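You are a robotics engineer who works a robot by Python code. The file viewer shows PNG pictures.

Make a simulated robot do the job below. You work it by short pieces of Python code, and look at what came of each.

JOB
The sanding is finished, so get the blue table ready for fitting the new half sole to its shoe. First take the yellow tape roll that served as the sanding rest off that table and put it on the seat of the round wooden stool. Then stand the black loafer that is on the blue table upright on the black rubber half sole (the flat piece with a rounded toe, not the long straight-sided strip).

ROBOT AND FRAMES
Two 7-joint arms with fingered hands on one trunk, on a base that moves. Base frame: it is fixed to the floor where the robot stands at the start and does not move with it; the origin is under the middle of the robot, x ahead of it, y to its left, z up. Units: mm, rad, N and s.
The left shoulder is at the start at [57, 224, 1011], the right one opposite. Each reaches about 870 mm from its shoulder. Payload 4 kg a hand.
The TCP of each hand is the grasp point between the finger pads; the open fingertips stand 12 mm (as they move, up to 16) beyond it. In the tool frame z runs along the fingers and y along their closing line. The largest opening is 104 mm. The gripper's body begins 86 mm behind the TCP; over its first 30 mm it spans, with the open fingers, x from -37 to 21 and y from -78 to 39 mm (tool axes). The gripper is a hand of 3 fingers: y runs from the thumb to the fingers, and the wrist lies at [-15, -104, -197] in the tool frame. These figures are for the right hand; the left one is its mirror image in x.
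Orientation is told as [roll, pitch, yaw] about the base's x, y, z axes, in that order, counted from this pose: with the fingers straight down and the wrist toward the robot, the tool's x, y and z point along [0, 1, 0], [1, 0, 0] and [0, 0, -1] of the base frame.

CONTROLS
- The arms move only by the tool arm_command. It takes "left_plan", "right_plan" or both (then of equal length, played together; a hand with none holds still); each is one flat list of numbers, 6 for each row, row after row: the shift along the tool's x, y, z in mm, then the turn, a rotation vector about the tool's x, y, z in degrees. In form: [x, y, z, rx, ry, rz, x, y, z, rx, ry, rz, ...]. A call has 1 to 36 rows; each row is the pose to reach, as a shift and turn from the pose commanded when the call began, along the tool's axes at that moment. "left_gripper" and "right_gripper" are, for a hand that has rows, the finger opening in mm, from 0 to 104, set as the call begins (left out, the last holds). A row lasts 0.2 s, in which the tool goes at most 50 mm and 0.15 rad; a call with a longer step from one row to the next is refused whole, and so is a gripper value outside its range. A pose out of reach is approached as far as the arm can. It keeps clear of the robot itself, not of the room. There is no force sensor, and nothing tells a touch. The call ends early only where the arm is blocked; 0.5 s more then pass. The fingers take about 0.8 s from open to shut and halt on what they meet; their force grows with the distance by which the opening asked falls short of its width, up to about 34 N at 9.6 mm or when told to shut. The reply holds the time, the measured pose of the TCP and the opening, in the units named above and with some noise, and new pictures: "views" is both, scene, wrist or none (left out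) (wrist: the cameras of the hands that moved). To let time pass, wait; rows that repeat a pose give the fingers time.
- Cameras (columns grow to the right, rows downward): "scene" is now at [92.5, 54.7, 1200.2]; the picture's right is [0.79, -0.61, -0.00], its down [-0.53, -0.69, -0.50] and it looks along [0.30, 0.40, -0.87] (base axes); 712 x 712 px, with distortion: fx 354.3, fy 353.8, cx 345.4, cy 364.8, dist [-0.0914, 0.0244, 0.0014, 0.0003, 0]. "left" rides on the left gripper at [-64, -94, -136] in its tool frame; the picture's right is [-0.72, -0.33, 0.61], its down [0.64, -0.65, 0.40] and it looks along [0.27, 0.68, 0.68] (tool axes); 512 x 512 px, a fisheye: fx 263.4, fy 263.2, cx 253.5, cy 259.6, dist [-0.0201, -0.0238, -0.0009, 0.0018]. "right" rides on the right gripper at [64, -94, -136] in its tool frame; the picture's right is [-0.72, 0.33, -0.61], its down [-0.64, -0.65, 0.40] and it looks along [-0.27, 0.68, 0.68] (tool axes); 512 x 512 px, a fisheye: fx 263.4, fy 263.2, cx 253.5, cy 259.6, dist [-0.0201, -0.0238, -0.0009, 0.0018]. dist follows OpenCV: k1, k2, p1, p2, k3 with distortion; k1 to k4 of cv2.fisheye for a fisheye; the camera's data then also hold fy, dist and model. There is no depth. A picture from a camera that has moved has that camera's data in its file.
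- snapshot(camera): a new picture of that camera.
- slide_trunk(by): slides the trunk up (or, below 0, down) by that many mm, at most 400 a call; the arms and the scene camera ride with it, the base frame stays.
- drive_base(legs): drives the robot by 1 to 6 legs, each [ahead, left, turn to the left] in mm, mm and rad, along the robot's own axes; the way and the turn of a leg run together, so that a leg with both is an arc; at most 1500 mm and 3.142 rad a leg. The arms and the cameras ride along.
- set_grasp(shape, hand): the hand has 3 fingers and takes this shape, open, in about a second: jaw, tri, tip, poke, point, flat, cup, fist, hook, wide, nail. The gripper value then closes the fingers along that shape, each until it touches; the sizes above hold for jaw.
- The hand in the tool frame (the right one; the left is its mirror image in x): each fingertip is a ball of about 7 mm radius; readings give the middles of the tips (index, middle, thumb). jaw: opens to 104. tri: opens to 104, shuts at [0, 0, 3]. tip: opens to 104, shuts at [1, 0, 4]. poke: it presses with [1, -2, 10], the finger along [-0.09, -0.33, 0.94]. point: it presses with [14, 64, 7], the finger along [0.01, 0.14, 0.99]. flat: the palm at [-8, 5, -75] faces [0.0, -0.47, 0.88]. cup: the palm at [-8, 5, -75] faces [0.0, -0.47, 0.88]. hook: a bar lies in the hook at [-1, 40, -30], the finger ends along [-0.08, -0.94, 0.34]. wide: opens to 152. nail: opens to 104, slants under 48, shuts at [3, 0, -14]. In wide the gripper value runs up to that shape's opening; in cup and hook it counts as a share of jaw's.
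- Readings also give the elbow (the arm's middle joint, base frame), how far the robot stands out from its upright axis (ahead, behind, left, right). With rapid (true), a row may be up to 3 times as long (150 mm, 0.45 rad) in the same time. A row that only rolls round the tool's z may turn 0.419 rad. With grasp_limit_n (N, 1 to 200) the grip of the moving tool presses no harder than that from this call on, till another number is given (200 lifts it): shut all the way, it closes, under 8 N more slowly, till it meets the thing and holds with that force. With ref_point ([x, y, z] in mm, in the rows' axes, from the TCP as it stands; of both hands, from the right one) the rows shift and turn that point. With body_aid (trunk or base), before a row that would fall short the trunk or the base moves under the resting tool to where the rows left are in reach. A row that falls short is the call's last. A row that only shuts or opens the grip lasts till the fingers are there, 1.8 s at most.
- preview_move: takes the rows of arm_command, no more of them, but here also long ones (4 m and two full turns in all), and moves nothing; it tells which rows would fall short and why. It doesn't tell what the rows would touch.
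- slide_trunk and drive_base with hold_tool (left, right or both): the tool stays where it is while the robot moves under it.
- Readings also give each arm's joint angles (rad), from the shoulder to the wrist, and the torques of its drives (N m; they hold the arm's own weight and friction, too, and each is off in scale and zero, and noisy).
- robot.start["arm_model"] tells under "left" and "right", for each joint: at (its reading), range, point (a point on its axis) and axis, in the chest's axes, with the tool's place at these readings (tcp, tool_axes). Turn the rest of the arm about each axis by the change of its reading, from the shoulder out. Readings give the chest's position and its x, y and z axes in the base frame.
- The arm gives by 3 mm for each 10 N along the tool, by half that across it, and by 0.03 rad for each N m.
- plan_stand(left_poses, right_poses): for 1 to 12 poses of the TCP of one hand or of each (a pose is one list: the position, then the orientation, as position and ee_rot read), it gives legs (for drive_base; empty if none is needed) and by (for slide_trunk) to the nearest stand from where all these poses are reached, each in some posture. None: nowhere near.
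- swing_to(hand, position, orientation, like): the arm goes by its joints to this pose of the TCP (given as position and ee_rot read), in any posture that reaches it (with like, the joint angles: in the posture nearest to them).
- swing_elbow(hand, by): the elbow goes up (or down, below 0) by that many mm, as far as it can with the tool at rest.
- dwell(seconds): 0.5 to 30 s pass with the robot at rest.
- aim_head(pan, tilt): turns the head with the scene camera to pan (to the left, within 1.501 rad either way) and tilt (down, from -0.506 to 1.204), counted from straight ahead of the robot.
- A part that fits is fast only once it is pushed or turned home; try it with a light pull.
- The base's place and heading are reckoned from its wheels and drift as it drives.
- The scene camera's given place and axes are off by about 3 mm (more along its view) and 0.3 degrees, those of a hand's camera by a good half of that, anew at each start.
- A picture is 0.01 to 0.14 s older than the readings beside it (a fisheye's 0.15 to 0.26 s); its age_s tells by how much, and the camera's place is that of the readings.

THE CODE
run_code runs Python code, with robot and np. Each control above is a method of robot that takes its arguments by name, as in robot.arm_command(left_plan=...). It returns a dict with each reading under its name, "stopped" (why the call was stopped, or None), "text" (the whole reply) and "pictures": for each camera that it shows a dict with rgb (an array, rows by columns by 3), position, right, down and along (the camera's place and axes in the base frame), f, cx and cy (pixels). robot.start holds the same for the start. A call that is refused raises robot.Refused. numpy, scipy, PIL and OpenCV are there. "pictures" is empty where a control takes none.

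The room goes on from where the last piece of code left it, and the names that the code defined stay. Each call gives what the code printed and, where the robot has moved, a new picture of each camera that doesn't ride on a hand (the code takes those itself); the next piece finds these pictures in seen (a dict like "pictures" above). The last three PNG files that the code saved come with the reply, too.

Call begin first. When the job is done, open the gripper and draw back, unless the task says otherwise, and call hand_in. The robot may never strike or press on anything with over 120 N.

Request:
begin()

```text
The code runs in /workdir/runs/start0.
clock: 0.0
left_position: [300.1, 396.6, 703.7]
left_ee_rot: [-0.002, 0.001, 0.0]
left_finger_gap: 103.8
left_shape: jaw
left_fingertips: [[-6.1, 58.2, 2.9], [11.2, 59.2, 3.4], [-0.3, -58.8, 2.4]]
left_joint angles: [-0.703, 0.637, 0.553, 2.512, 0.897, -1.26, 0.077]
left_joint torques: [-2.34, 9.08, 4.83, 5.91, 0.04, 0.55, 0.09]
left_elbow: [-115.0, 409.9, 813.5]
right_position: [628.9, 39.6, 737.1]
right_ee_rot: [0.0, 0.0, 0.001]
right_finger_gap: 103.7
right_shape: jaw
right_fingertips: [[6.1, 57.6, 4.1], [-11.4, 59.3, 4.3], [-0.1, -58.7, 1.9]]
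right_joint angles: [0.986, 0.288, -0.815, 1.513, 0.384, -1.56, 1.026]
right_joint torques: [16.85, 1.98, 6.11, 4.53, -0.55, 0.37, -0.04]
right_elbow: [364.9, -245.4, 855.6]
trunk travel left (down, up): [-422.0, 518.0]
robot x, y, heading: [-2.0, -1.7, -0.004]
stands out: [705.0, 309.0, 490.0, 316.0]
chest position: [1.2, 1.4, 1005.8]
chest axes: [[1.0, 0.0, -0.0016], [0.0, 1.0, -0.0015], [0.0016, 0.0015, 1.0]]
head pan, tilt: [0.916, 1.047]
at 0 s; pictures: scene
```

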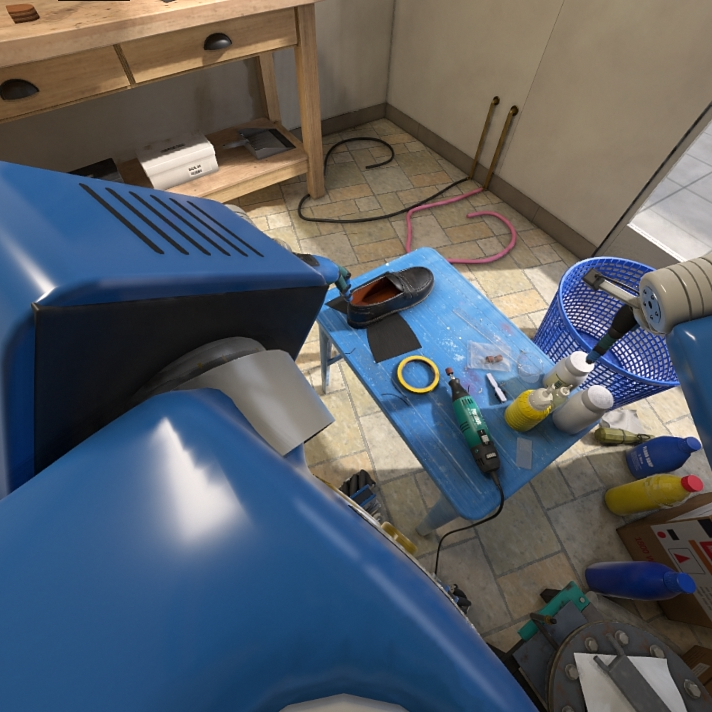

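```python
import json
from PIL import Image
print(robot.start.keys())
print({k:v for k,v in robot.start['pictures']['scene'].items() if k!='rgb'})
print(robot.start['arm_model'])
im=Image.fromarray(robot.start['pictures']['scene']['rgb'])
im.crop((290,220,650,560)).resize((1080,1020),Image.LANCZOS).save('a.png')
for c in ['left','right']:
    r=robot.snapshot(camera=c)
    Image.fromarray(r['pictures'][c]['rgb']).resize((900,900),Image.LANCZOS).save(c+'.png')
    print(r['text'])
```

```text
dict_keys(['stopped', 'text', 'clock', 'left_position', 'left_ee_rot', 'left_finger_gap', 'left_shape', 'left_fingertips', 'left_joint angles', 'left_joint torques', 'left_elbow', 'right_position', 'right_ee_rot', 'right_finger_gap', 'right_shape', 'right_fingertips', 'right_joint angles', 'right_joint torques', 'right_elbow', 'trunk travel left (down, up)', 'robot x, y, heading', 'stands out', 'chest position', 'chest axes', 'head pan, tilt', 'pictures', 'arm_model'])
{'position': array([  92.5,   54.7, 1200.2]), 'right': array([ 7.935e-01, -6.086e-01, -4.000e-04]), 'down': array([-0.5277, -0.6877, -0.4986]), 'along': array([ 0.3032,  0.3958, -0.8668]), 'f': 354.3, 'cx': 345.4, 'cy': 364.8, 'fy': 353.8, 'dist': array([-0.0914,  0.0244,  0.0014,  0.0003,  0.    ]), 'model': 'radial', 'age_s': 0.086}
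{'left': {'at': [-0.70319, 0.63635, 0.55397, 2.51083, 0.89727, -1.26048, 0.07749], 'range': [[-1.15192, 2.96706], [-0.40143, 2.56563], [-2.56563, 2.56563], [0.03491, 2.51327], [-2.86234, 2.86234], [-2.00713, 2.00713], [-3.00197, 3.00197]], 'point': [[68.4, 153.5, 1.2], [55.0, 222.0, 6.0], [-3.5, 272.8, -50.7], [-117.2, 409.2, -190.5], [-13.2, 425.5, -173.3], [191.7, 409.3, -101.6], [224.8, 409.4, -145.5]], 'axis': [[0.0005, -0.9549, -0.2969], [0.7637, 0.192, -0.6163], [0.6096, -0.5289, 0.5905], [0.2209, -0.6021, -0.7673], [-0.9413, 0.0743, -0.3294], [-0.0617, -0.9969, -0.0485], [-0.6035, -0.0014, 0.7974]], 'slides': [False, False, False, False, False, False, False], 'tcp': [296.5, 394.5, -298.7], 'tool_axes': [[0.0001, 1.0, 0.0018], [1.0, -0.0001, 0.0021], [0.0021, 0.0018, -1.0]]}, 'right': {'at': [0.98541, 0.28798, -0.81559, 1.51337, 0.38415, -1.56085, 1.0266], 'range': [[-1.15192, 2.96706], [-0.40143, 2.56563], [-2.56563, 2.56563], [0.03491, 2.51327], [-2.86234, 2.86234], [-2.00713, 2.00713], [-3.00197, 3.00197]], 'point': [[68.4, -156.5, 0.7], [85.6, -223.8, 9.5], [165.7, -238.3, -41.4], [363.7, -246.2, -150.0], [430.9, -164.6, -135.2], [521.9, 21.5, -68.6], [555.1, 21.6, -112.4]], 'axis': [[-0.0005, -0.9558, 0.2941], [-0.5512, -0.2451, -0.7975], [0.8343, -0.151, -0.5302], [0.4079, -0.4779, 0.778], [0.4182, 0.8553, 0.3061], [0.6824, -0.5182, 0.5156], [0.6037, 0.0018, -0.7972]], 'slides': [False, False, False, False, False, False, False], 'tcp': [626.8, 37.0, -265.5], 'tool_axes': [[-0.0007, 1.0, 0.0017], [1.0, 0.0007, 0.0024], [0.0023, 0.0017, -1.0]]}}
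taken
taken
at 0 s; pictures: a.png, left.png, right.png
```

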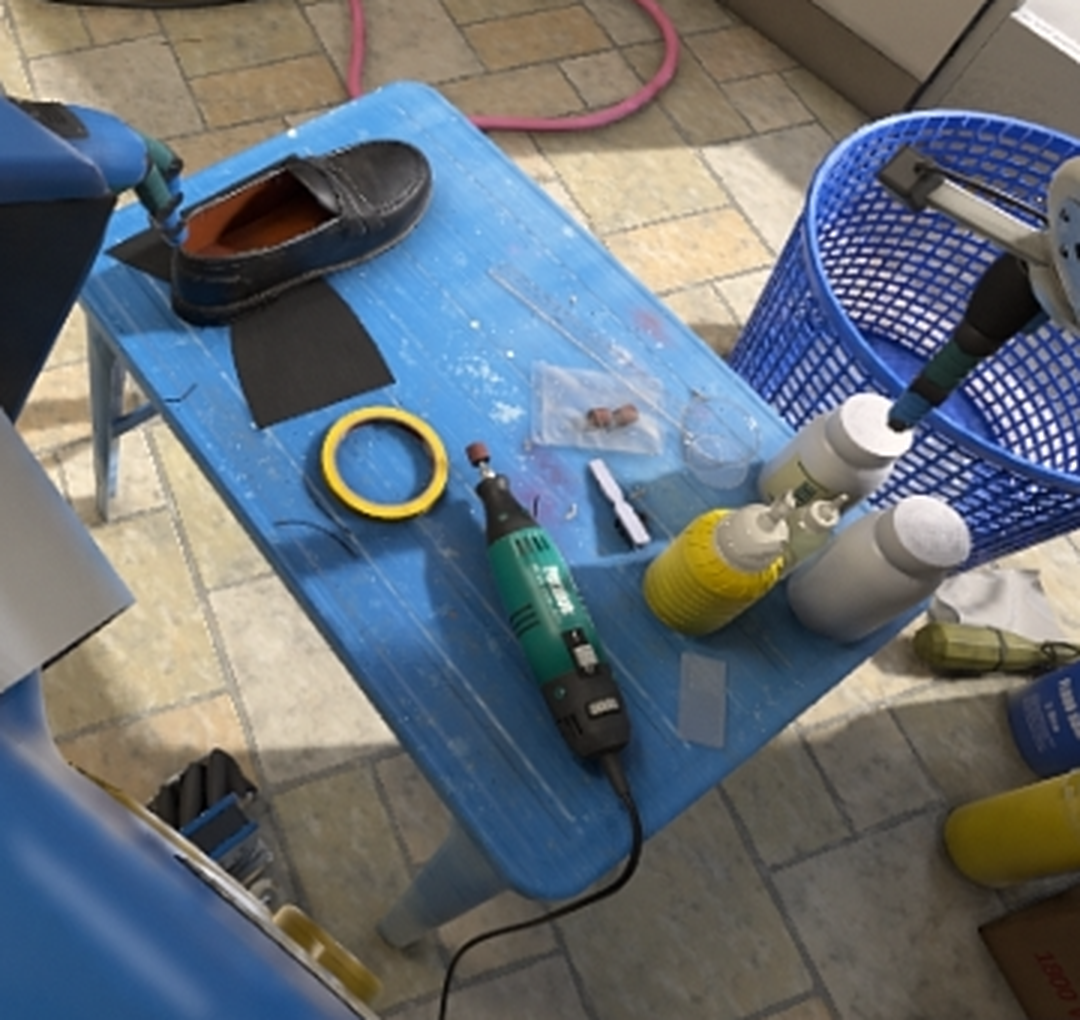

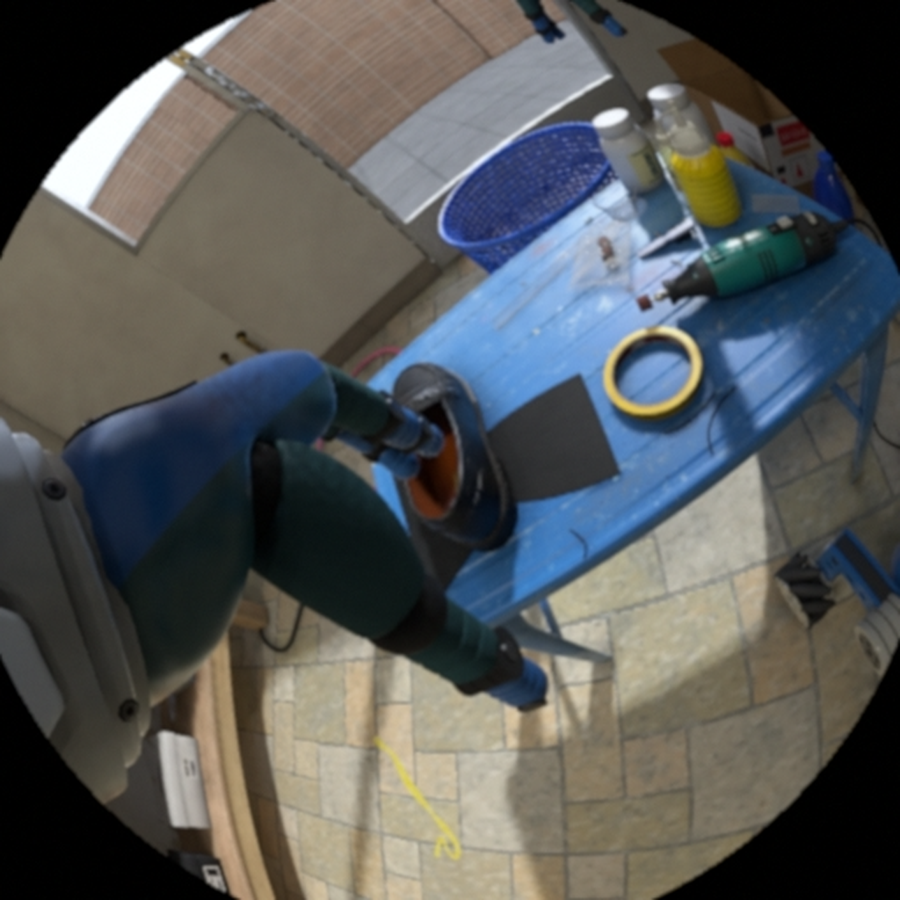

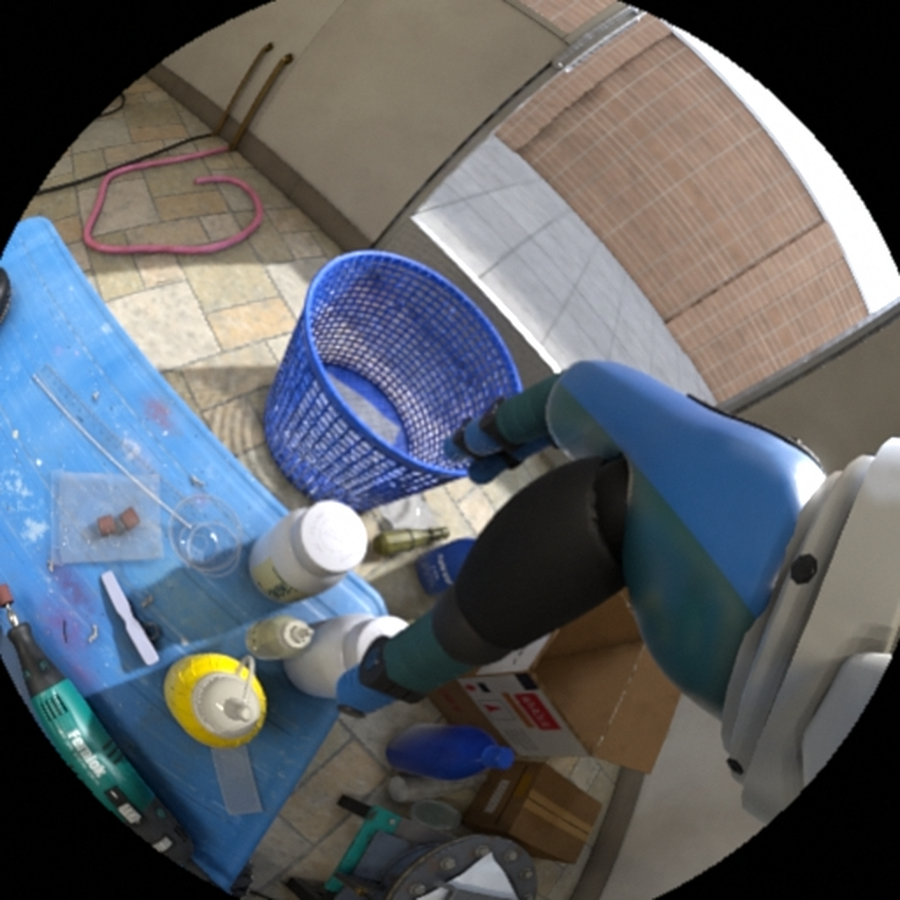

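```python
import cv2
P={}
P['s0']=robot.start['pictures']['scene']
def save(p,name,scale=1,crop=None):
    im=Image.fromarray(p['rgb'])
    if crop: im=im.crop(crop)
    if scale!=1: im=im.resize((int(im.width*scale),int(im.height*scale)),Image.LANCZOS)
    im.save(name)
r=robot.aim_head(pan=-0.2,tilt=0.8); P['s1']=r['pictures']['scene']; save(P['s1'],'a.png')
r=robot.aim_head(pan=-1.45,tilt=0.7); P['s2']=r['pictures']['scene']; save(P['s2'],'b.png')
r=robot.aim_head(pan=1.5,tilt=0.5); P['s3']=r['pictures']['scene']; save(P['s3'],'c.png')
print(r['text'])
```

```text
clock: 6.5
left_position: [300.2, 396.4, 703.5]
left_ee_rot: [-0.002, 0.001, 0.0]
left_finger_gap: 103.8
left_shape: jaw
left_fingertips: [[-6.1, 58.2, 2.9], [11.2, 59.2, 3.4], [-0.3, -58.8, 2.4]]
left_joint angles: [-0.702, 0.637, 0.553, 2.51, 0.897, -1.262, 0.079]
left_joint torques: [-2.5, 9.45, 4.72, 5.89, 0.05, 0.54, 0.06]
left_elbow: [-116.9, 411.2, 815.0]
right_position: [629.2, 39.6, 737.0]
right_ee_rot: [0.0, 0.002, 0.001]
right_finger_gap: 103.7
right_shape: jaw
right_fingertips: [[6.1, 57.6, 4.1], [-11.4, 59.3, 4.3], [-0.1, -58.7, 1.9]]
right_joint angles: [0.986, 0.288, -0.815, 1.511, 0.384, -1.56, 1.026]
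right_joint torques: [16.96, 2.0, 6.26, 4.45, -0.56, 0.34, -0.02]
right_elbow: [365.6, -246.6, 855.3]
trunk travel left (down, up): [-422.0, 518.0]
robot x, y, heading: [-2.0, -1.7, -0.004]
stands out: [706.0, 309.0, 490.0, 315.0]
chest position: [1.2, 1.4, 1005.8]
chest axes: [[1.0, 0.0, -0.0016], [0.0, 1.0, -0.0015], [0.0016, 0.0015, 1.0]]
head pan, tilt: [1.499, 0.501]
at 7 s; pictures: scene, a.png, b.png, c.png
```

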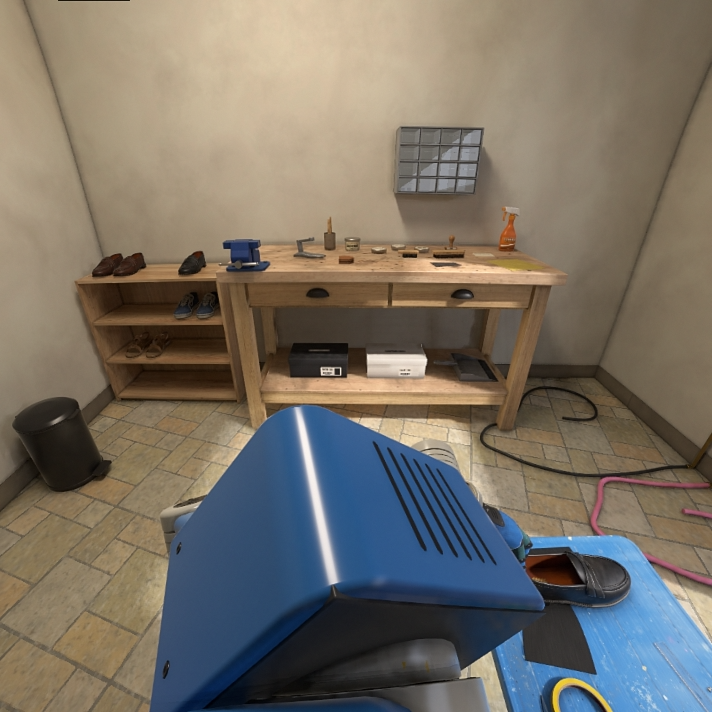

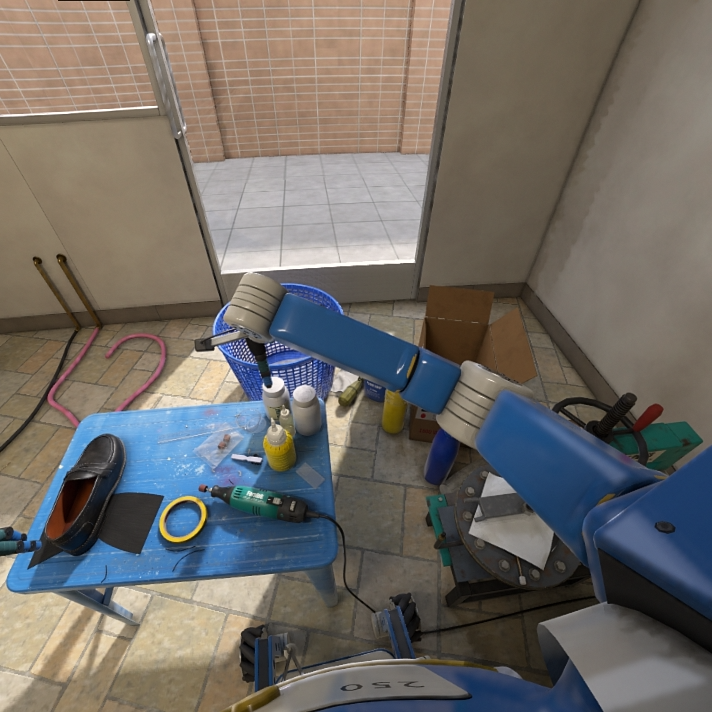

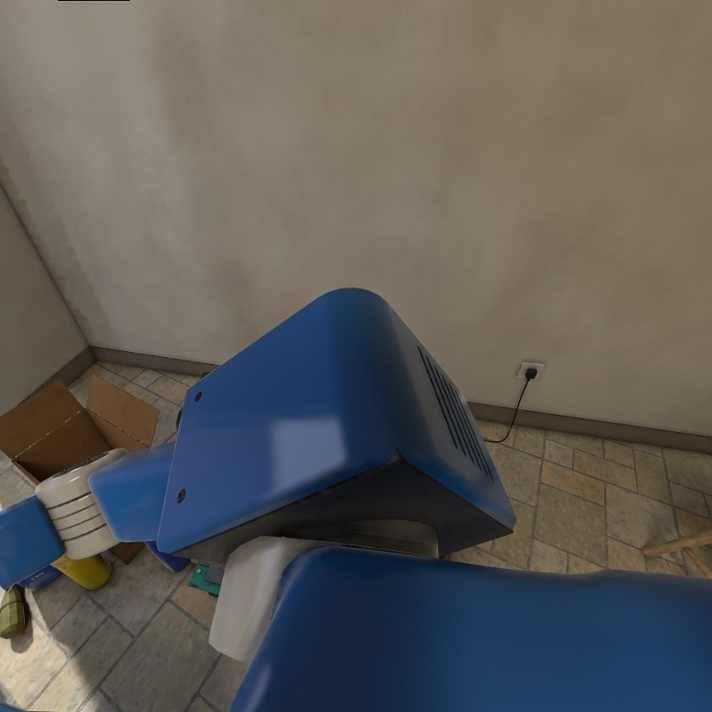

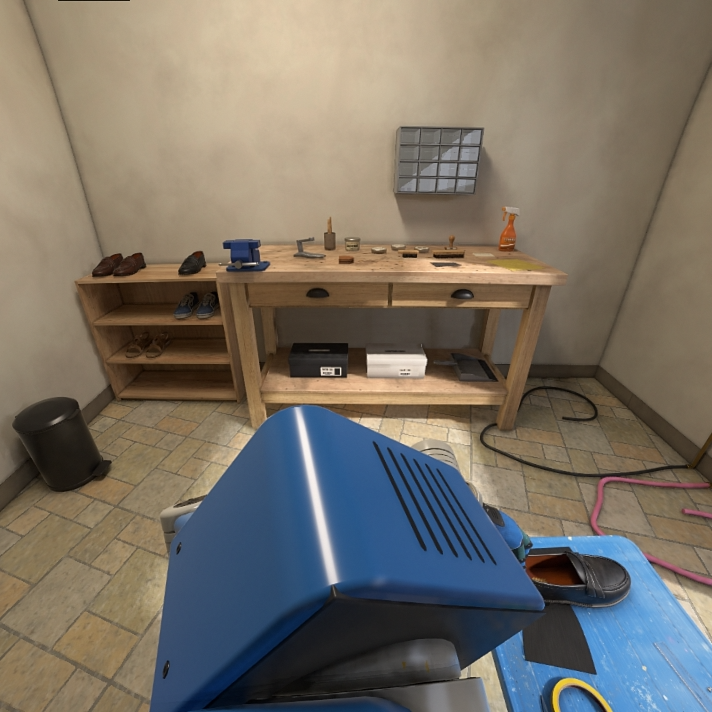

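```python
r=robot.aim_head(pan=0.55,tilt=0.95); P['s4']=r['pictures']['scene']
save(P['s4'],'a.png',3,(150,200,510,560))
save(P['s1'],'b.png',4,(0,400,240,620))
save(P['s3'],'c.png',4,(280,190,580,310))
```

```text
at 8 s; pictures: scene, a.png, b.png, c.png
```

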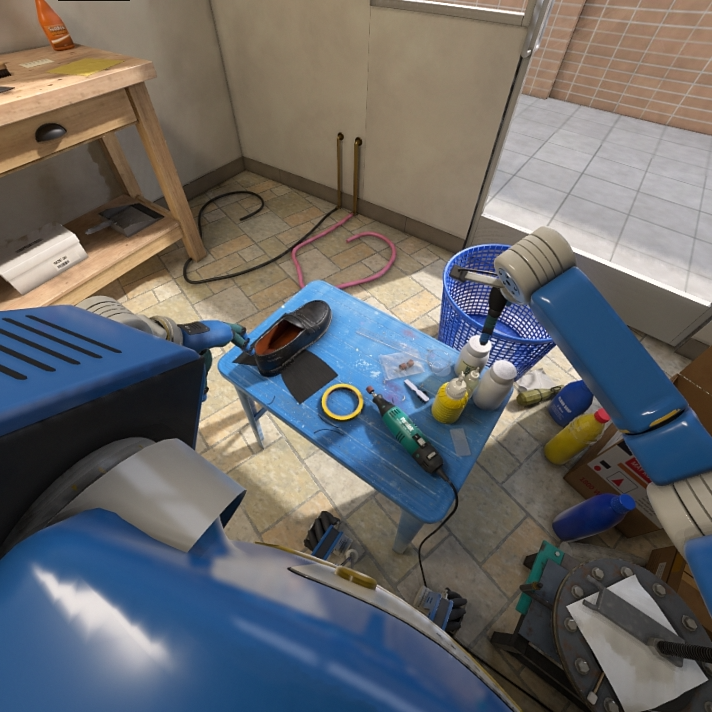

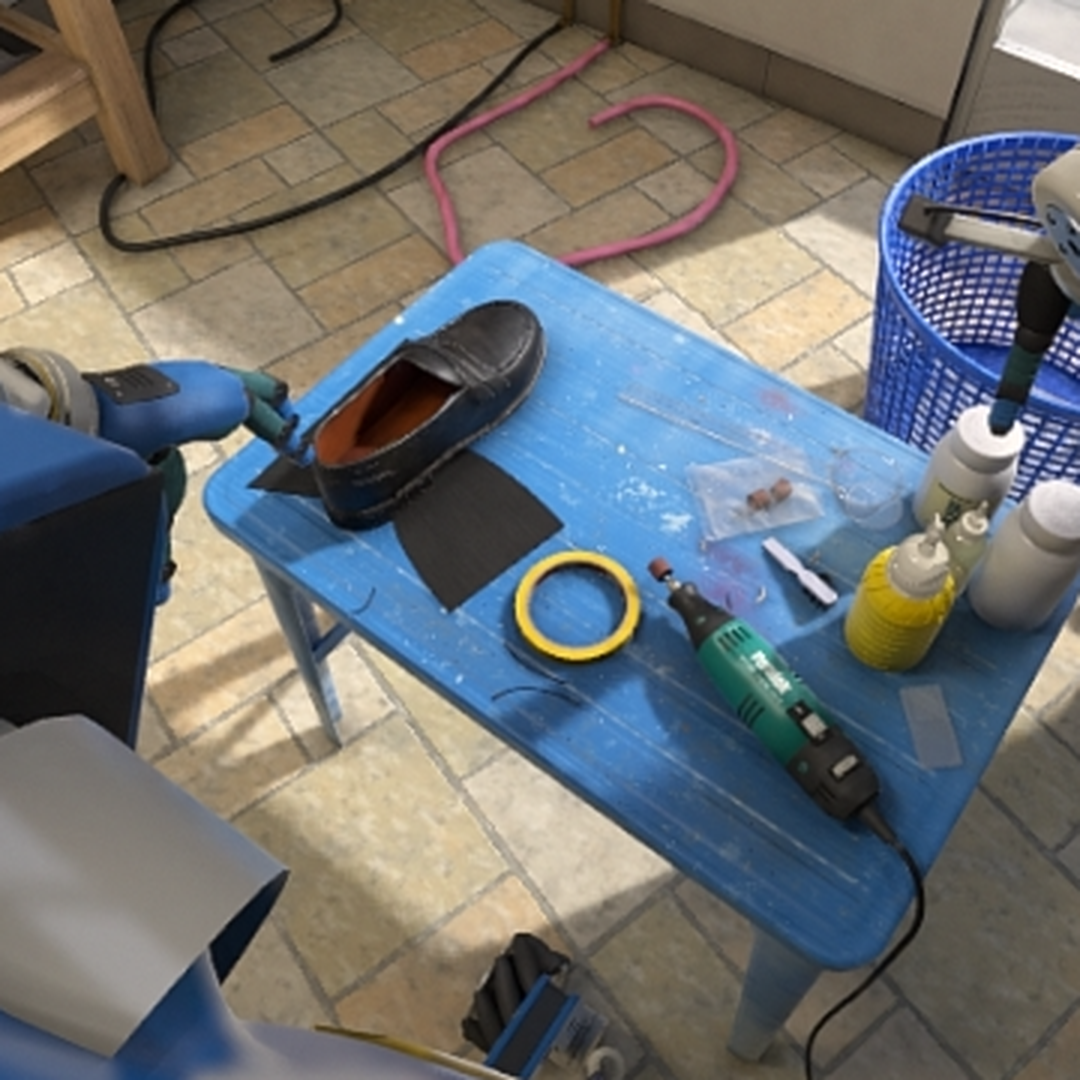

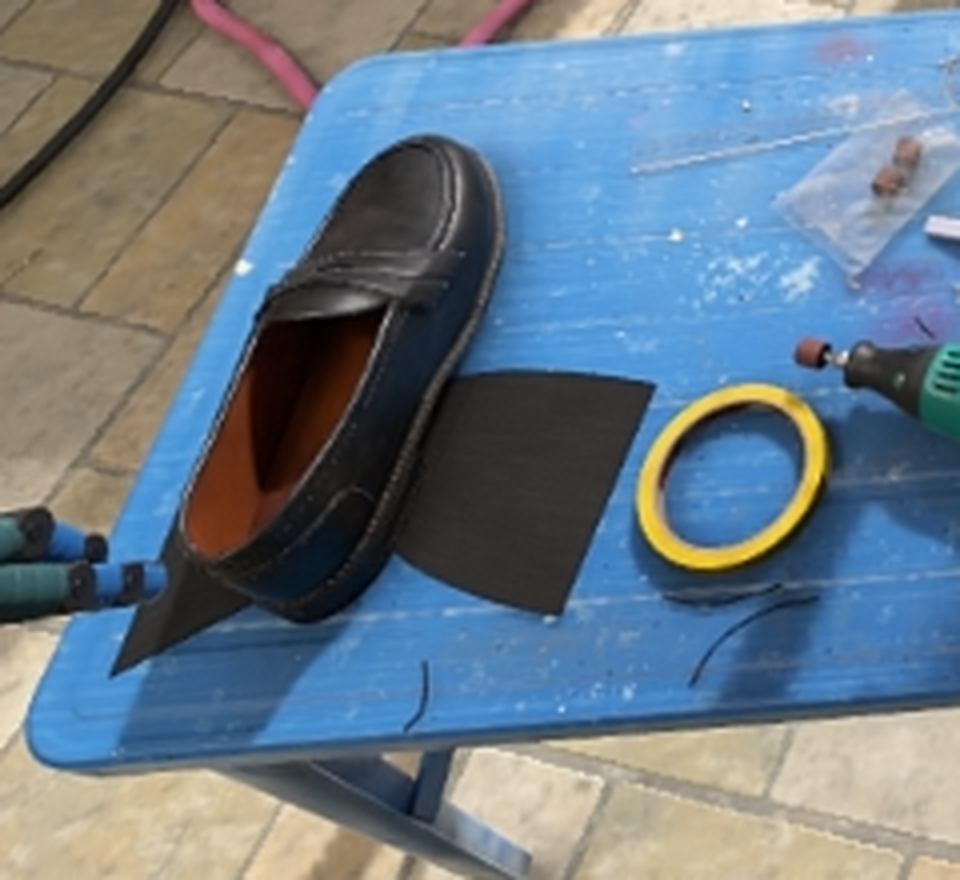

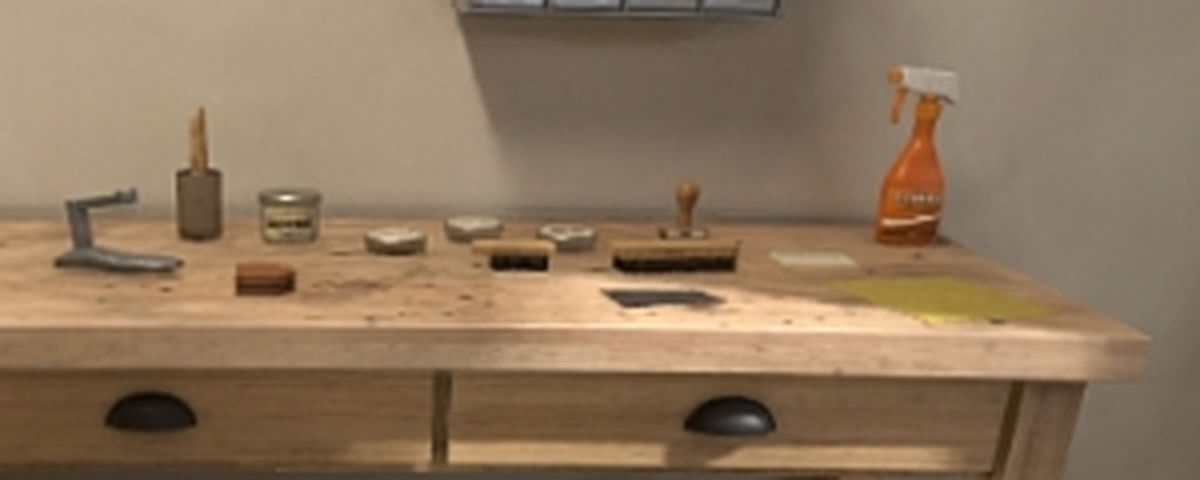

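```python
from scipy.spatial.transform import Rotation as Rot
from PIL import ImageDraw
def Kd(p):
    return np.array([[p['f'],0,p['cx']],[0,p.get('fy',p['f']),p['cy']],[0,0,1.]]), np.array(p['dist'],float)
def Rc(p): return np.stack([p['right'],p['down'],p['along']],1).astype(float)
def ray(p,uv):
    K,d=Kd(p); pts=np.array(uv,float).reshape(-1,1,2)
    if p['model']=='radial':
        n=cv2.undistortPointsIter(pts,K,d,None,None,(cv2.TERM_CRITERIA_COUNT|cv2.TERM_CRITERIA_EPS,100,1e-9)).reshape(-1,2)
        v=np.c_[n,np.ones(len(n))]
    else:
        x=(pts[:,0,0]-K[0,2])/K[0,0]; y=(pts[:,0,1]-K[1,2])/K[1,1]
        td=np.hypot(x,y); t=td.copy()
        for _ in range(30):
            f=t*(1+d[0]*t**2+d[1]*t**4+d[2]*t**6+d[3]*t**8)-td
            df=1+3*d[0]*t**2+5*d[1]*t**4+7*d[2]*t**6+9*d[3]*t**8
            t-=f/df
        s=np.sin(t)/np.maximum(td,1e-9)
        v=np.c_[x*s,y*s,np.cos(t)]
    v=v@Rc(p).T
    return v/np.linalg.norm(v,axis=1,keepdims=True)
def proj(p,X):
    X=np.array(X,float).reshape(-1,3); K,d=Kd(p)
    c=(X-p['position'])@Rc(p)
    if p['model']=='radial':
        x=c[:,0]/c[:,2]; y=c[:,1]/c[:,2]; r2=x*x+y*y
        k=1+d[0]*r2+d[1]*r2**2+d[4]*r2**3
        xd=x*k+2*d[2]*x*y+d[3]*(r2+2*x*x); yd=y*k+d[2]*(r2+2*y*y)+2*d[3]*x*y
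        bad=c[:,2]<=0
    else:
        r=np.hypot(c[:,0],c[:,1]); t=np.arctan2(r,c[:,2])
        td=t*(1+d[0]*t**2+d[1]*t**4+d[2]*t**6+d[3]*t**8)
        xd=c[:,0]/np.maximum(r,1e-9)*td; yd=c[:,1]/np.maximum(r,1e-9)*td
        bad=t>1.4
    o=np.c_[xd*K[0,0]+K[0,2],yd*K[1,1]+K[1,2]]; o[bad]=-1000
    return o
def onz(p,uv,z):
    v=ray(p,uv); return p['position']+v*((z-p['position'][2])/v[:,2])[:,None]
def tri(obs):
    A=np.zeros((3,3));b=np.zeros(3);L=[]
    for p,uv in obs:
        v=ray(p,uv)[0];M=np.eye(3)-np.outer(v,v);A+=M;b+=M@p['position'];L.append((M,p['position']))
    X=np.linalg.solve(A,b)
    return X.round(1),[round(float(np.linalg.norm(M@(X-o))),1) for M,o in L]
def ortho(p,z,xr,yr,s=2,name=None,grid=50):
    # up = +x, left = +y
    xs=np.arange(xr[1],xr[0],-1/s); ys=np.arange(yr[1],yr[0],-1/s)
    X,Y=np.meshgrid(xs,ys,indexing='ij')
    uv=proj(p,np.c_[X.ravel(),Y.ravel(),np.full(X.size,z)]).reshape(*X.shape,2).astype(np.float32)
    im=cv2.remap(p['rgb'],uv[...,0],uv[...,1],cv2.INTER_CUBIC)
    I=Image.fromarray(im)
    if grid:
        D=ImageDraw.Draw(I,'RGBA')
        for x in range(int(np.ceil(xr[0]/grid))*grid,int(xr[1]),grid):
            D.line([(0,(xr[1]-x)*s),(I.width,(xr[1]-x)*s)],fill=(255,255,255,70)); D.text((2,(xr[1]-x)*s),str(x),fill=(255,255,0,255))
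        for y in range(int(np.ceil(yr[0]/grid))*grid,int(yr[1]),grid):
            D.line([((yr[1]-y)*s,0),((yr[1]-y)*s,I.height)],fill=(255,255,255,70)); D.text(((yr[1]-y)*s+2,2),str(y),fill=(255,255,0,255))
    if name: I.save(name)
    return I
for c in ['left','right']:
    P[c+'0']=robot.snapshot(camera=c)['pictures'][c]
    print({k:v for k,v in P[c+'0'].items() if k!='rgb'})
k=512/900
print('sole corner far',tri([(P['s1'],(656/4,400+384/4)),(P['s4'],(150+564/3,200+525/3)),(P['left0'],(581*k,375*k))]))
print('sole corner near',tri([(P['s1'],(560/4,400+615/4)),(P['s4'],(150+450/3,200+611/3)),(P['left0'],(620*k,474*k))]))
print('drum',tri([(P['s1'],(810/4,400+353/4)),(P['s4'],(150+659/3,200+570/3)),(P['left0'],(644*k,303*k)),(P['right0'],(3*k,595*k))]))
```

```text
{'position': array([205. , 332.9, 839.4]), 'right': array([-0.3283, -0.72  , -0.6114]), 'down': array([-0.6523,  0.641 , -0.4045]), 'along': array([ 0.6832,  0.266 , -0.6801]), 'f': 263.4, 'cx': 253.5, 'cy': 259.6, 'fy': 263.2, 'dist': array([-0.0201, -0.0238, -0.0009,  0.0018]), 'model': 'fisheye', 'age_s': 0.237}
{'position': array([534.7, 103.1, 873.1]), 'right': array([ 0.3293, -0.7173,  0.6141]), 'down': array([-0.6529, -0.6428, -0.4007]), 'along': array([ 0.6821, -0.2689, -0.68  ]), 'f': 263.4, 'cx': 253.5, 'cy': 259.6, 'fy': 263.2, 'dist': array([-0.0201, -0.0238, -0.0009,  0.0018]), 'model': 'fisheye', 'age_s': 0.188}
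sole corner far (array([508.8, 302.9, 498.8]), [0.4, 1.2, 1.5])
sole corner near (array([396.5, 335.2, 498.8]), [0.5, 1.1, 0.6])
drum (array([496.6, 211.4, 527.3]), [1.0, 0.4, 0.8, 1.0])
at 8 s; pictures: none, as the robot has not moved
```

```python
ortho(P['s1'],497,(300,780),(-100,600),1.6,'a.png')
ortho(P['left0'],497,(300,780),(-100,600),1.6,'b.png')
ortho(P['s1'],0,(-200,1400),(-1100,900),0.5,'c.png',100)
```

```text
at 8 s; pictures: a.png, b.png, c.png
```

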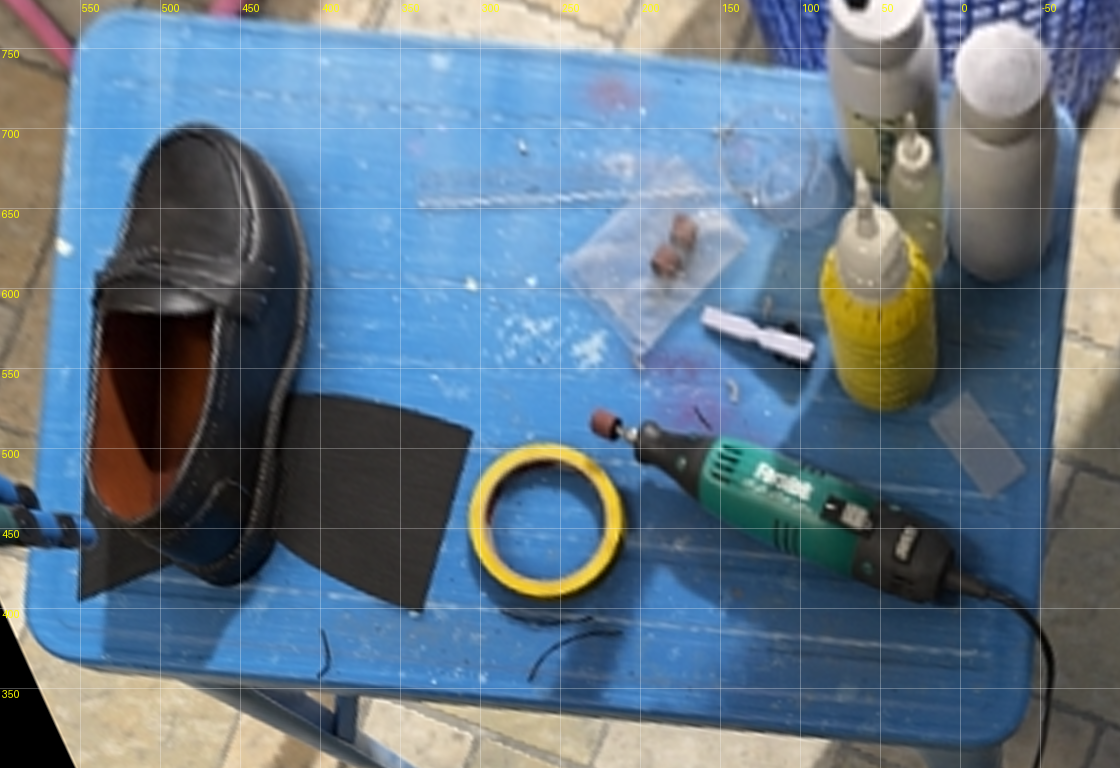

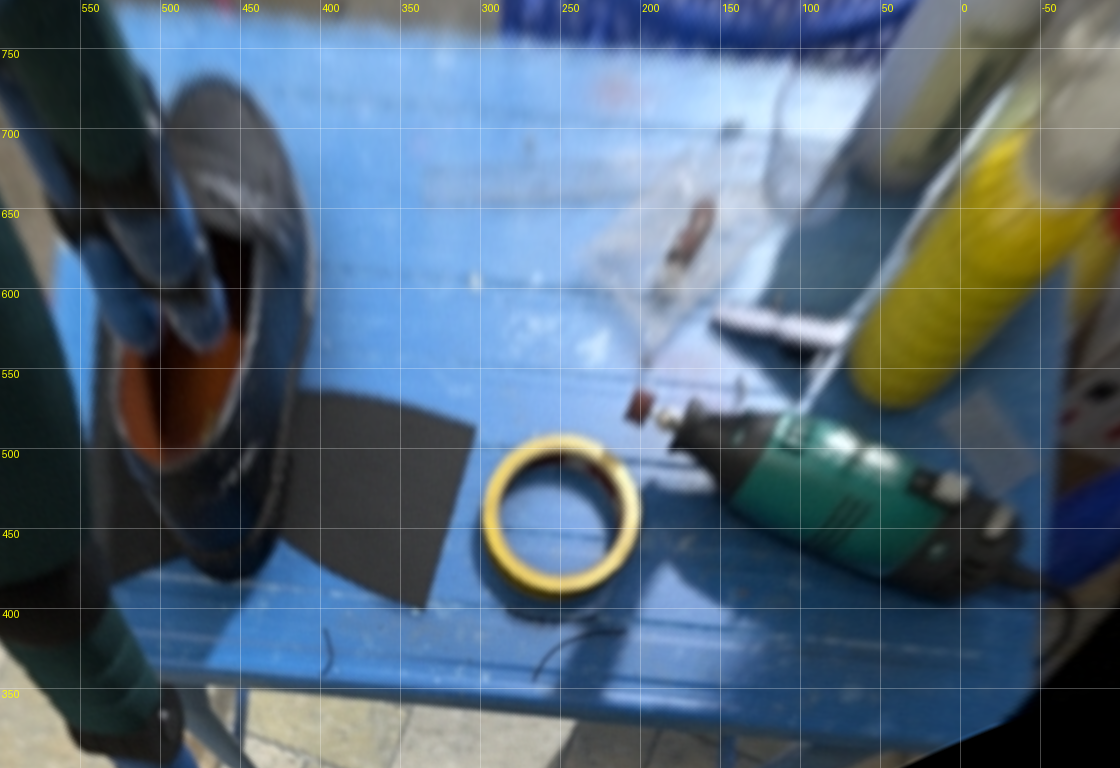

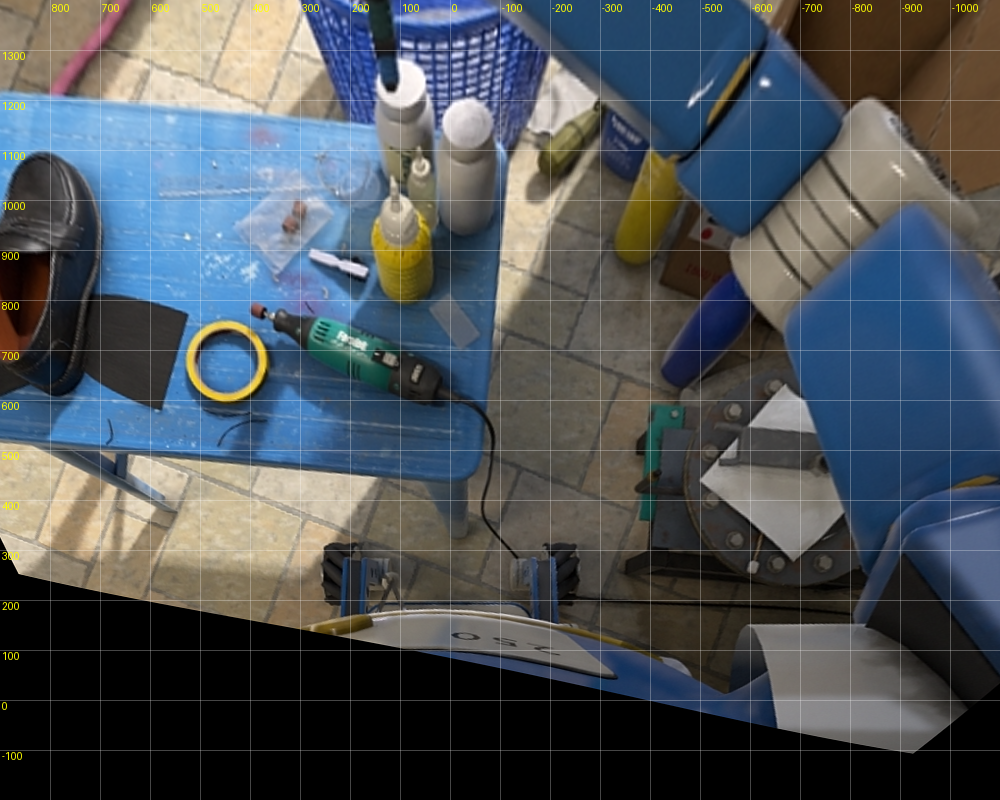

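```python
print(onz(P['s2'],[(643,551),(711,578),(530,430),(487,440)],0))
print(onz(P['s3'],[(70,490),(110,400),(255,430),(505,428),(0,505)],0))
r=robot.aim_head(pan=-1.5,tilt=1.1); P['s5']=r['pictures']['scene']
r=robot.aim_head(pan=1.5,tilt=1.0); P['s6']=r['pictures']['scene']
save(P['s5'],'a.png',1.3)
```

```text
[[ -909.56806236  -659.84734036     0.        ]
 [-1094.49953267  -591.82910389     0.        ]
 [ -648.298615   -1175.89528805     0.        ]
 [ -440.01615874 -1097.90194839     0.        ]]
[[-1133.976769    1252.48282749     0.        ]
 [-1318.6251335   1999.75745441     0.        ]
 [ -330.65882769  1645.57949457     0.        ]
 [ 1055.26877883  1555.12948087     0.        ]
 [-1408.24891927  1177.11418831     0.        ]]
at 14 s; pictures: scene, a.png
```

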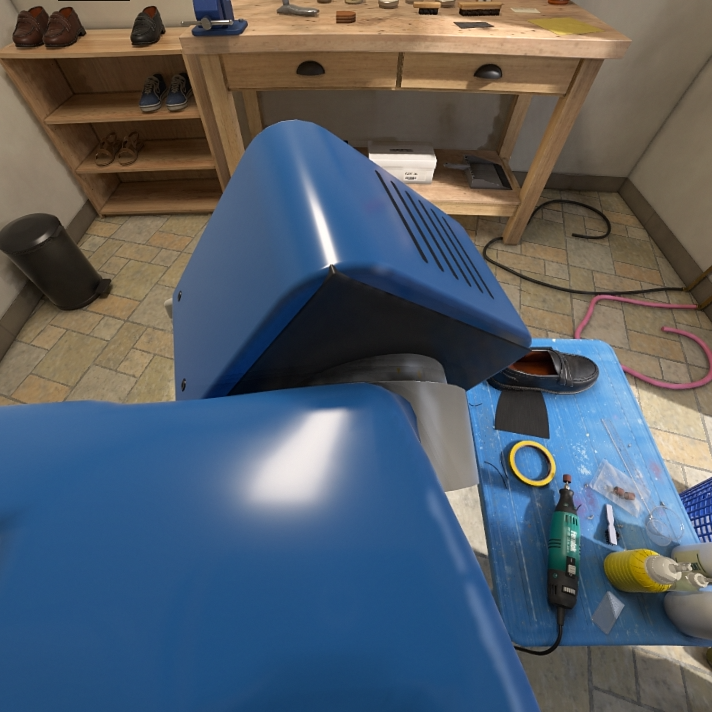

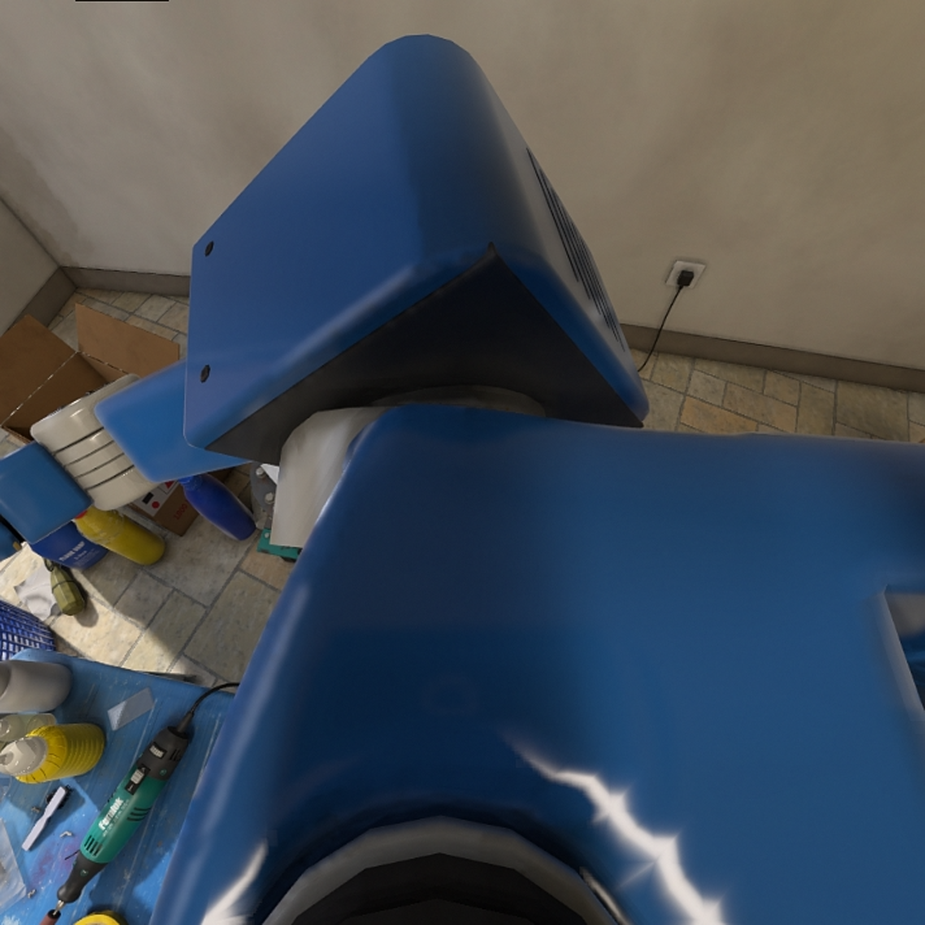

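```python
R0=np.array([[0,1,0],[1,0,0],[0,0,-1.]]).T
def Rm(rpy): return Rot.from_euler('xyz',rpy).as_matrix()@R0
def rpy_of(R): return Rot.from_matrix(R@R0.T).as_euler('xyz')
S={}
def upd(r):
    for k,v in r.items():
        if k not in('pictures','text'): S[k]=v
    return r
upd(r)
def pose(h): return np.array(S[h+'_position'],float),Rm(S[h+'_ee_rot'])
def rows_to(h,wps,step=35,rstep=0.1,hold=0):
    p0,Ra=pose(h); rows=[]; pc,Rcur=p0,Ra
    for (p,R) in wps:
        p=np.array(p,float)
        if R is None: R=Rcur
        R=np.array(R,float)
        if R.shape==(3,): R=Rm(R)
        rv=Rot.from_matrix(Rcur.T@R).as_rotvec()
        n=max(1,int(np.ceil(max(np.linalg.norm(p-pc)/step,np.linalg.norm(rv)/rstep))))
        for i in range(1,n+1):
            pi=pc+(p-pc)*i/n; Ri=Rcur@Rot.from_rotvec(rv*i/n).as_matrix()
            rows.append(list(Ra.T@(pi-p0))+list(np.degrees(Rot.from_matrix(Ra.T@Ri).as_rotvec())))
        pc,Rcur=p,R
    rows+= [rows[-1]]*hold
    return [float(x) for r_ in rows for x in r_]
def brief(h):
    print(h,'pos',S[h+'_position'],'rot',S[h+'_ee_rot'],'gap',S[h+'_finger_gap'],'elbow',S[h+'_elbow'],'q',S[h+'_joint angles'],'chest',S['chest position'],'stopped',S['stopped'])
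def move(h,wps,grip=None,step=35,rstep=0.1,hold=0,views='none',**kw):
    a={h+'_plan':rows_to(h,wps,step,rstep,hold)}
    if grip is not None: a[h+'_gripper']=grip
    r=upd(robot.arm_command(views=views,**a,**kw)); brief(h)
    extra=[l for l in r['text'].split('\n') if not any(l.startswith(k+':') for k in S)]
    if extra: print('  >>',extra)
    return r
def prev(h,wps,step=35,rstep=0.1):
    r=robot.preview_move(**{h+'_plan':rows_to(h,wps,step,rstep)}); print(r['text'][:1200]); return r
def snap(c,key=None):
    p=robot.snapshot(camera=c)['pictures'][c]
    if key: P[key]=p
    return p
upd(robot.aim_head(pan=0.45,tilt=1.0))
prev('left',[((430,270,660),(0,0,0)),((410,250,510),None)])
```

```text
every row is in reach
left fingertips at the last pose, as now bent (base frame): [[466.0, 244.0, 509.0], [467.0, 261.0, 508.0], [349.0, 250.0, 510.0]]
at 15 s; pictures: scene
```

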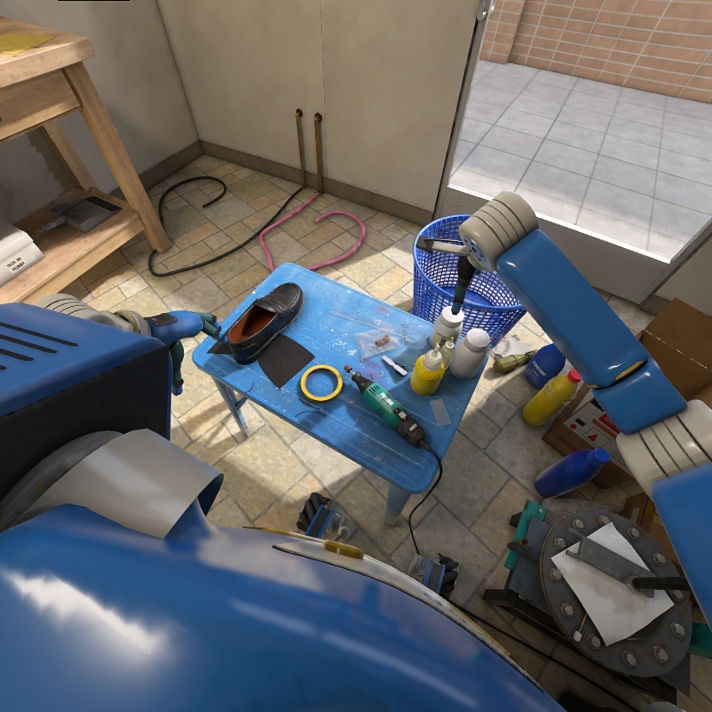

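```python
print('white bottle top',tri([(P['s4'],(150+986/3,200+432/3)),(P['right0'],(334*512/900,535*512/900)),(P['left0'],(612*512/900,118*512/900))]))
prev('right',[((629,40,820),(0,0,0)),((420,-120,830),None)])
move('right',[((629,40,820),(0,0,0)),((420,-120,830),None)])
move('left',[((410,290,700),(0,0,0)),((410,280,620),None)],hold=2)
p=snap('left','l1'); save(p,'a.png',2)
```

```text
white bottle top (array([677.3,  43.1, 608.4]), [1.9, 0.4, 1.8])
right hand would fall short: row 11 (row 11: joint 4, 6 at its end (1 is at the shoulder); short by 10.0 mm and 0.0 rad; another posture of the arm reaches the last pose; with body_aid the robot looks for a place from which the rows are in reach)
right fingertips at the last pose, as now bent (base frame): [[477.0, -115.0, 829.0], [478.0, -132.0, 828.0], [360.0, -121.0, 829.0]]
right pos [428.6, -115.2, 829.3] rot [0.0, 0.002, 0.001] gap 103.7 elbow [305.9, -411.7, 873.1] q [0.771, 0.796, -0.604, 2.51, 0.733, -2.007, 1.265] chest [0.6, 0.8, 1006.5] stopped None
left pos [407.7, 280.8, 623.0] rot [-0.002, 0.001, 0.0] gap 103.6 elbow [39.3, 485.9, 817.1] q [-0.206, 0.96, -0.284, 2.327, 0.377, -1.162, 0.764] chest [3.1, 0.6, 1006.0] stopped None
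at 21 s; pictures: scene, a.png
```

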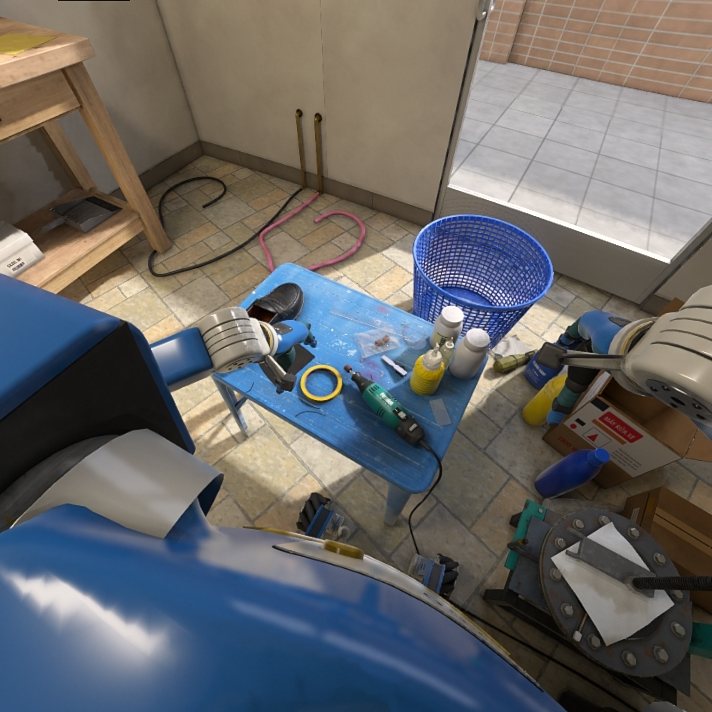

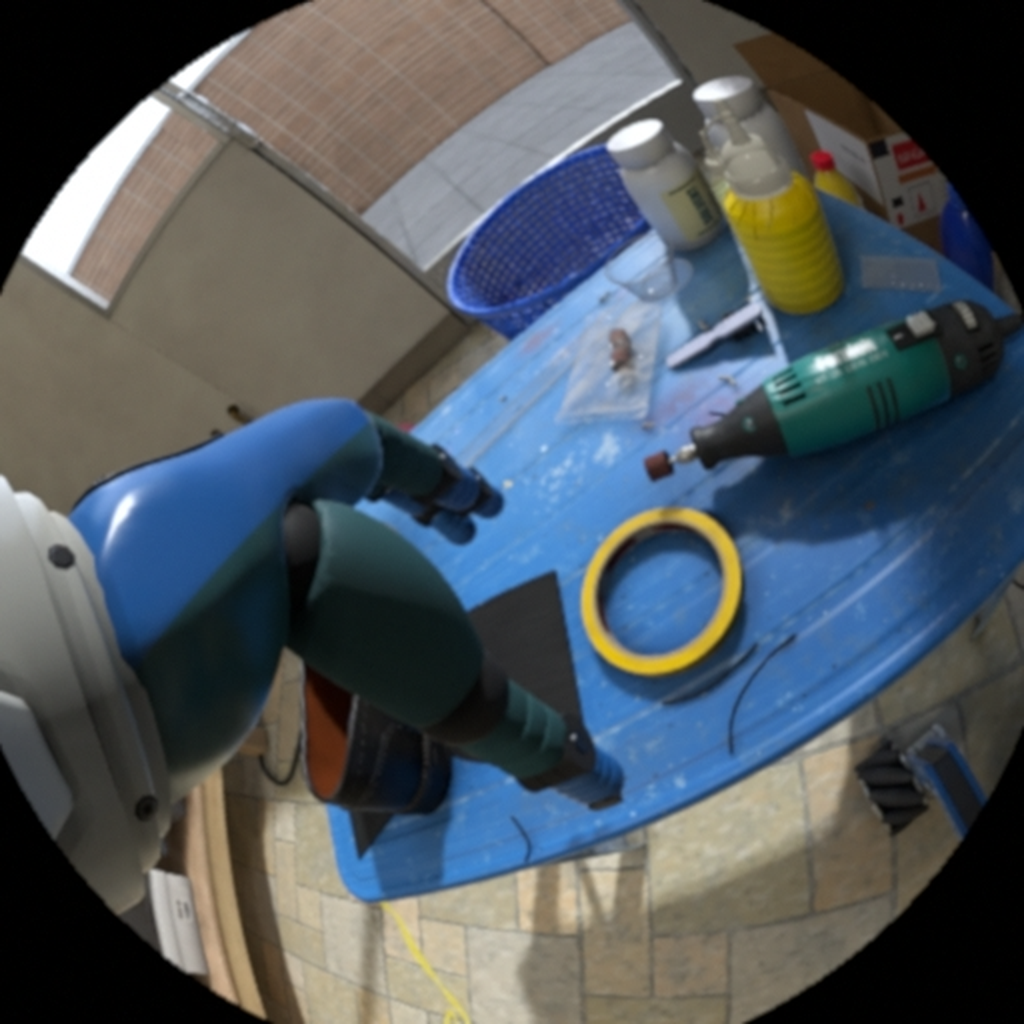

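```python
P['s7']=seen['scene']
from scipy.optimize import least_squares
def yellow_ring(p,c,rad):
    hsv=cv2.cvtColor(p['rgb'],cv2.COLOR_RGB2HSV)
    m=((hsv[...,0]>15)&(hsv[...,0]<38)&(hsv[...,1]>90)&(hsv[...,2]>140))
    uv=np.argwhere(m)[:,::-1].astype(float)
    X=onz(p,uv,c[2]); k=np.hypot(X[:,0]-c[0],X[:,1]-c[1])<rad
    return uv[k]
obs={k:yellow_ring(P[k],(450,252,508),65) for k in ['s0','s1','s4','s7','left0','l1']}
def res(a):
    o=[]
    for k,uv in obs.items():
        X=onz(P[k],uv,a[2]); o.append((np.hypot(X[:,0]-a[0],X[:,1]-a[1])-a[3])/np.sqrt(len(uv)))
    return np.concatenate(o)
f=least_squares(res,[450,252,508,41]); print(f.x,{k:len(v) for k,v in obs.items()})
a=ortho(P['l1'],f.x[2],(370,530),(170,330),4,None,20); b=ortho(P['s7'],f.x[2],(370,530),(170,330),4,None,20)
I=Image.new('RGB',(1280,640));I.paste(a,(0,0));I.paste(b,(640,0));I.save('a.png')
print(tri([(P['s1'],(656/4,400+384/4)),(P['l1'],(556/2,572/2)),(P['left0'],(581*k,375*k))]))
```

```text
[447.48997243 253.92875182 512.40999455  42.05846086] {'s0': 374, 's1': 515, 's4': 375, 's7': 376, 'left0': 417, 'l1': 1581}
(array([507.7, 303.1, 499.8]), [1.1, 1.6, 1.5])
at 21 s; pictures: a.png
```

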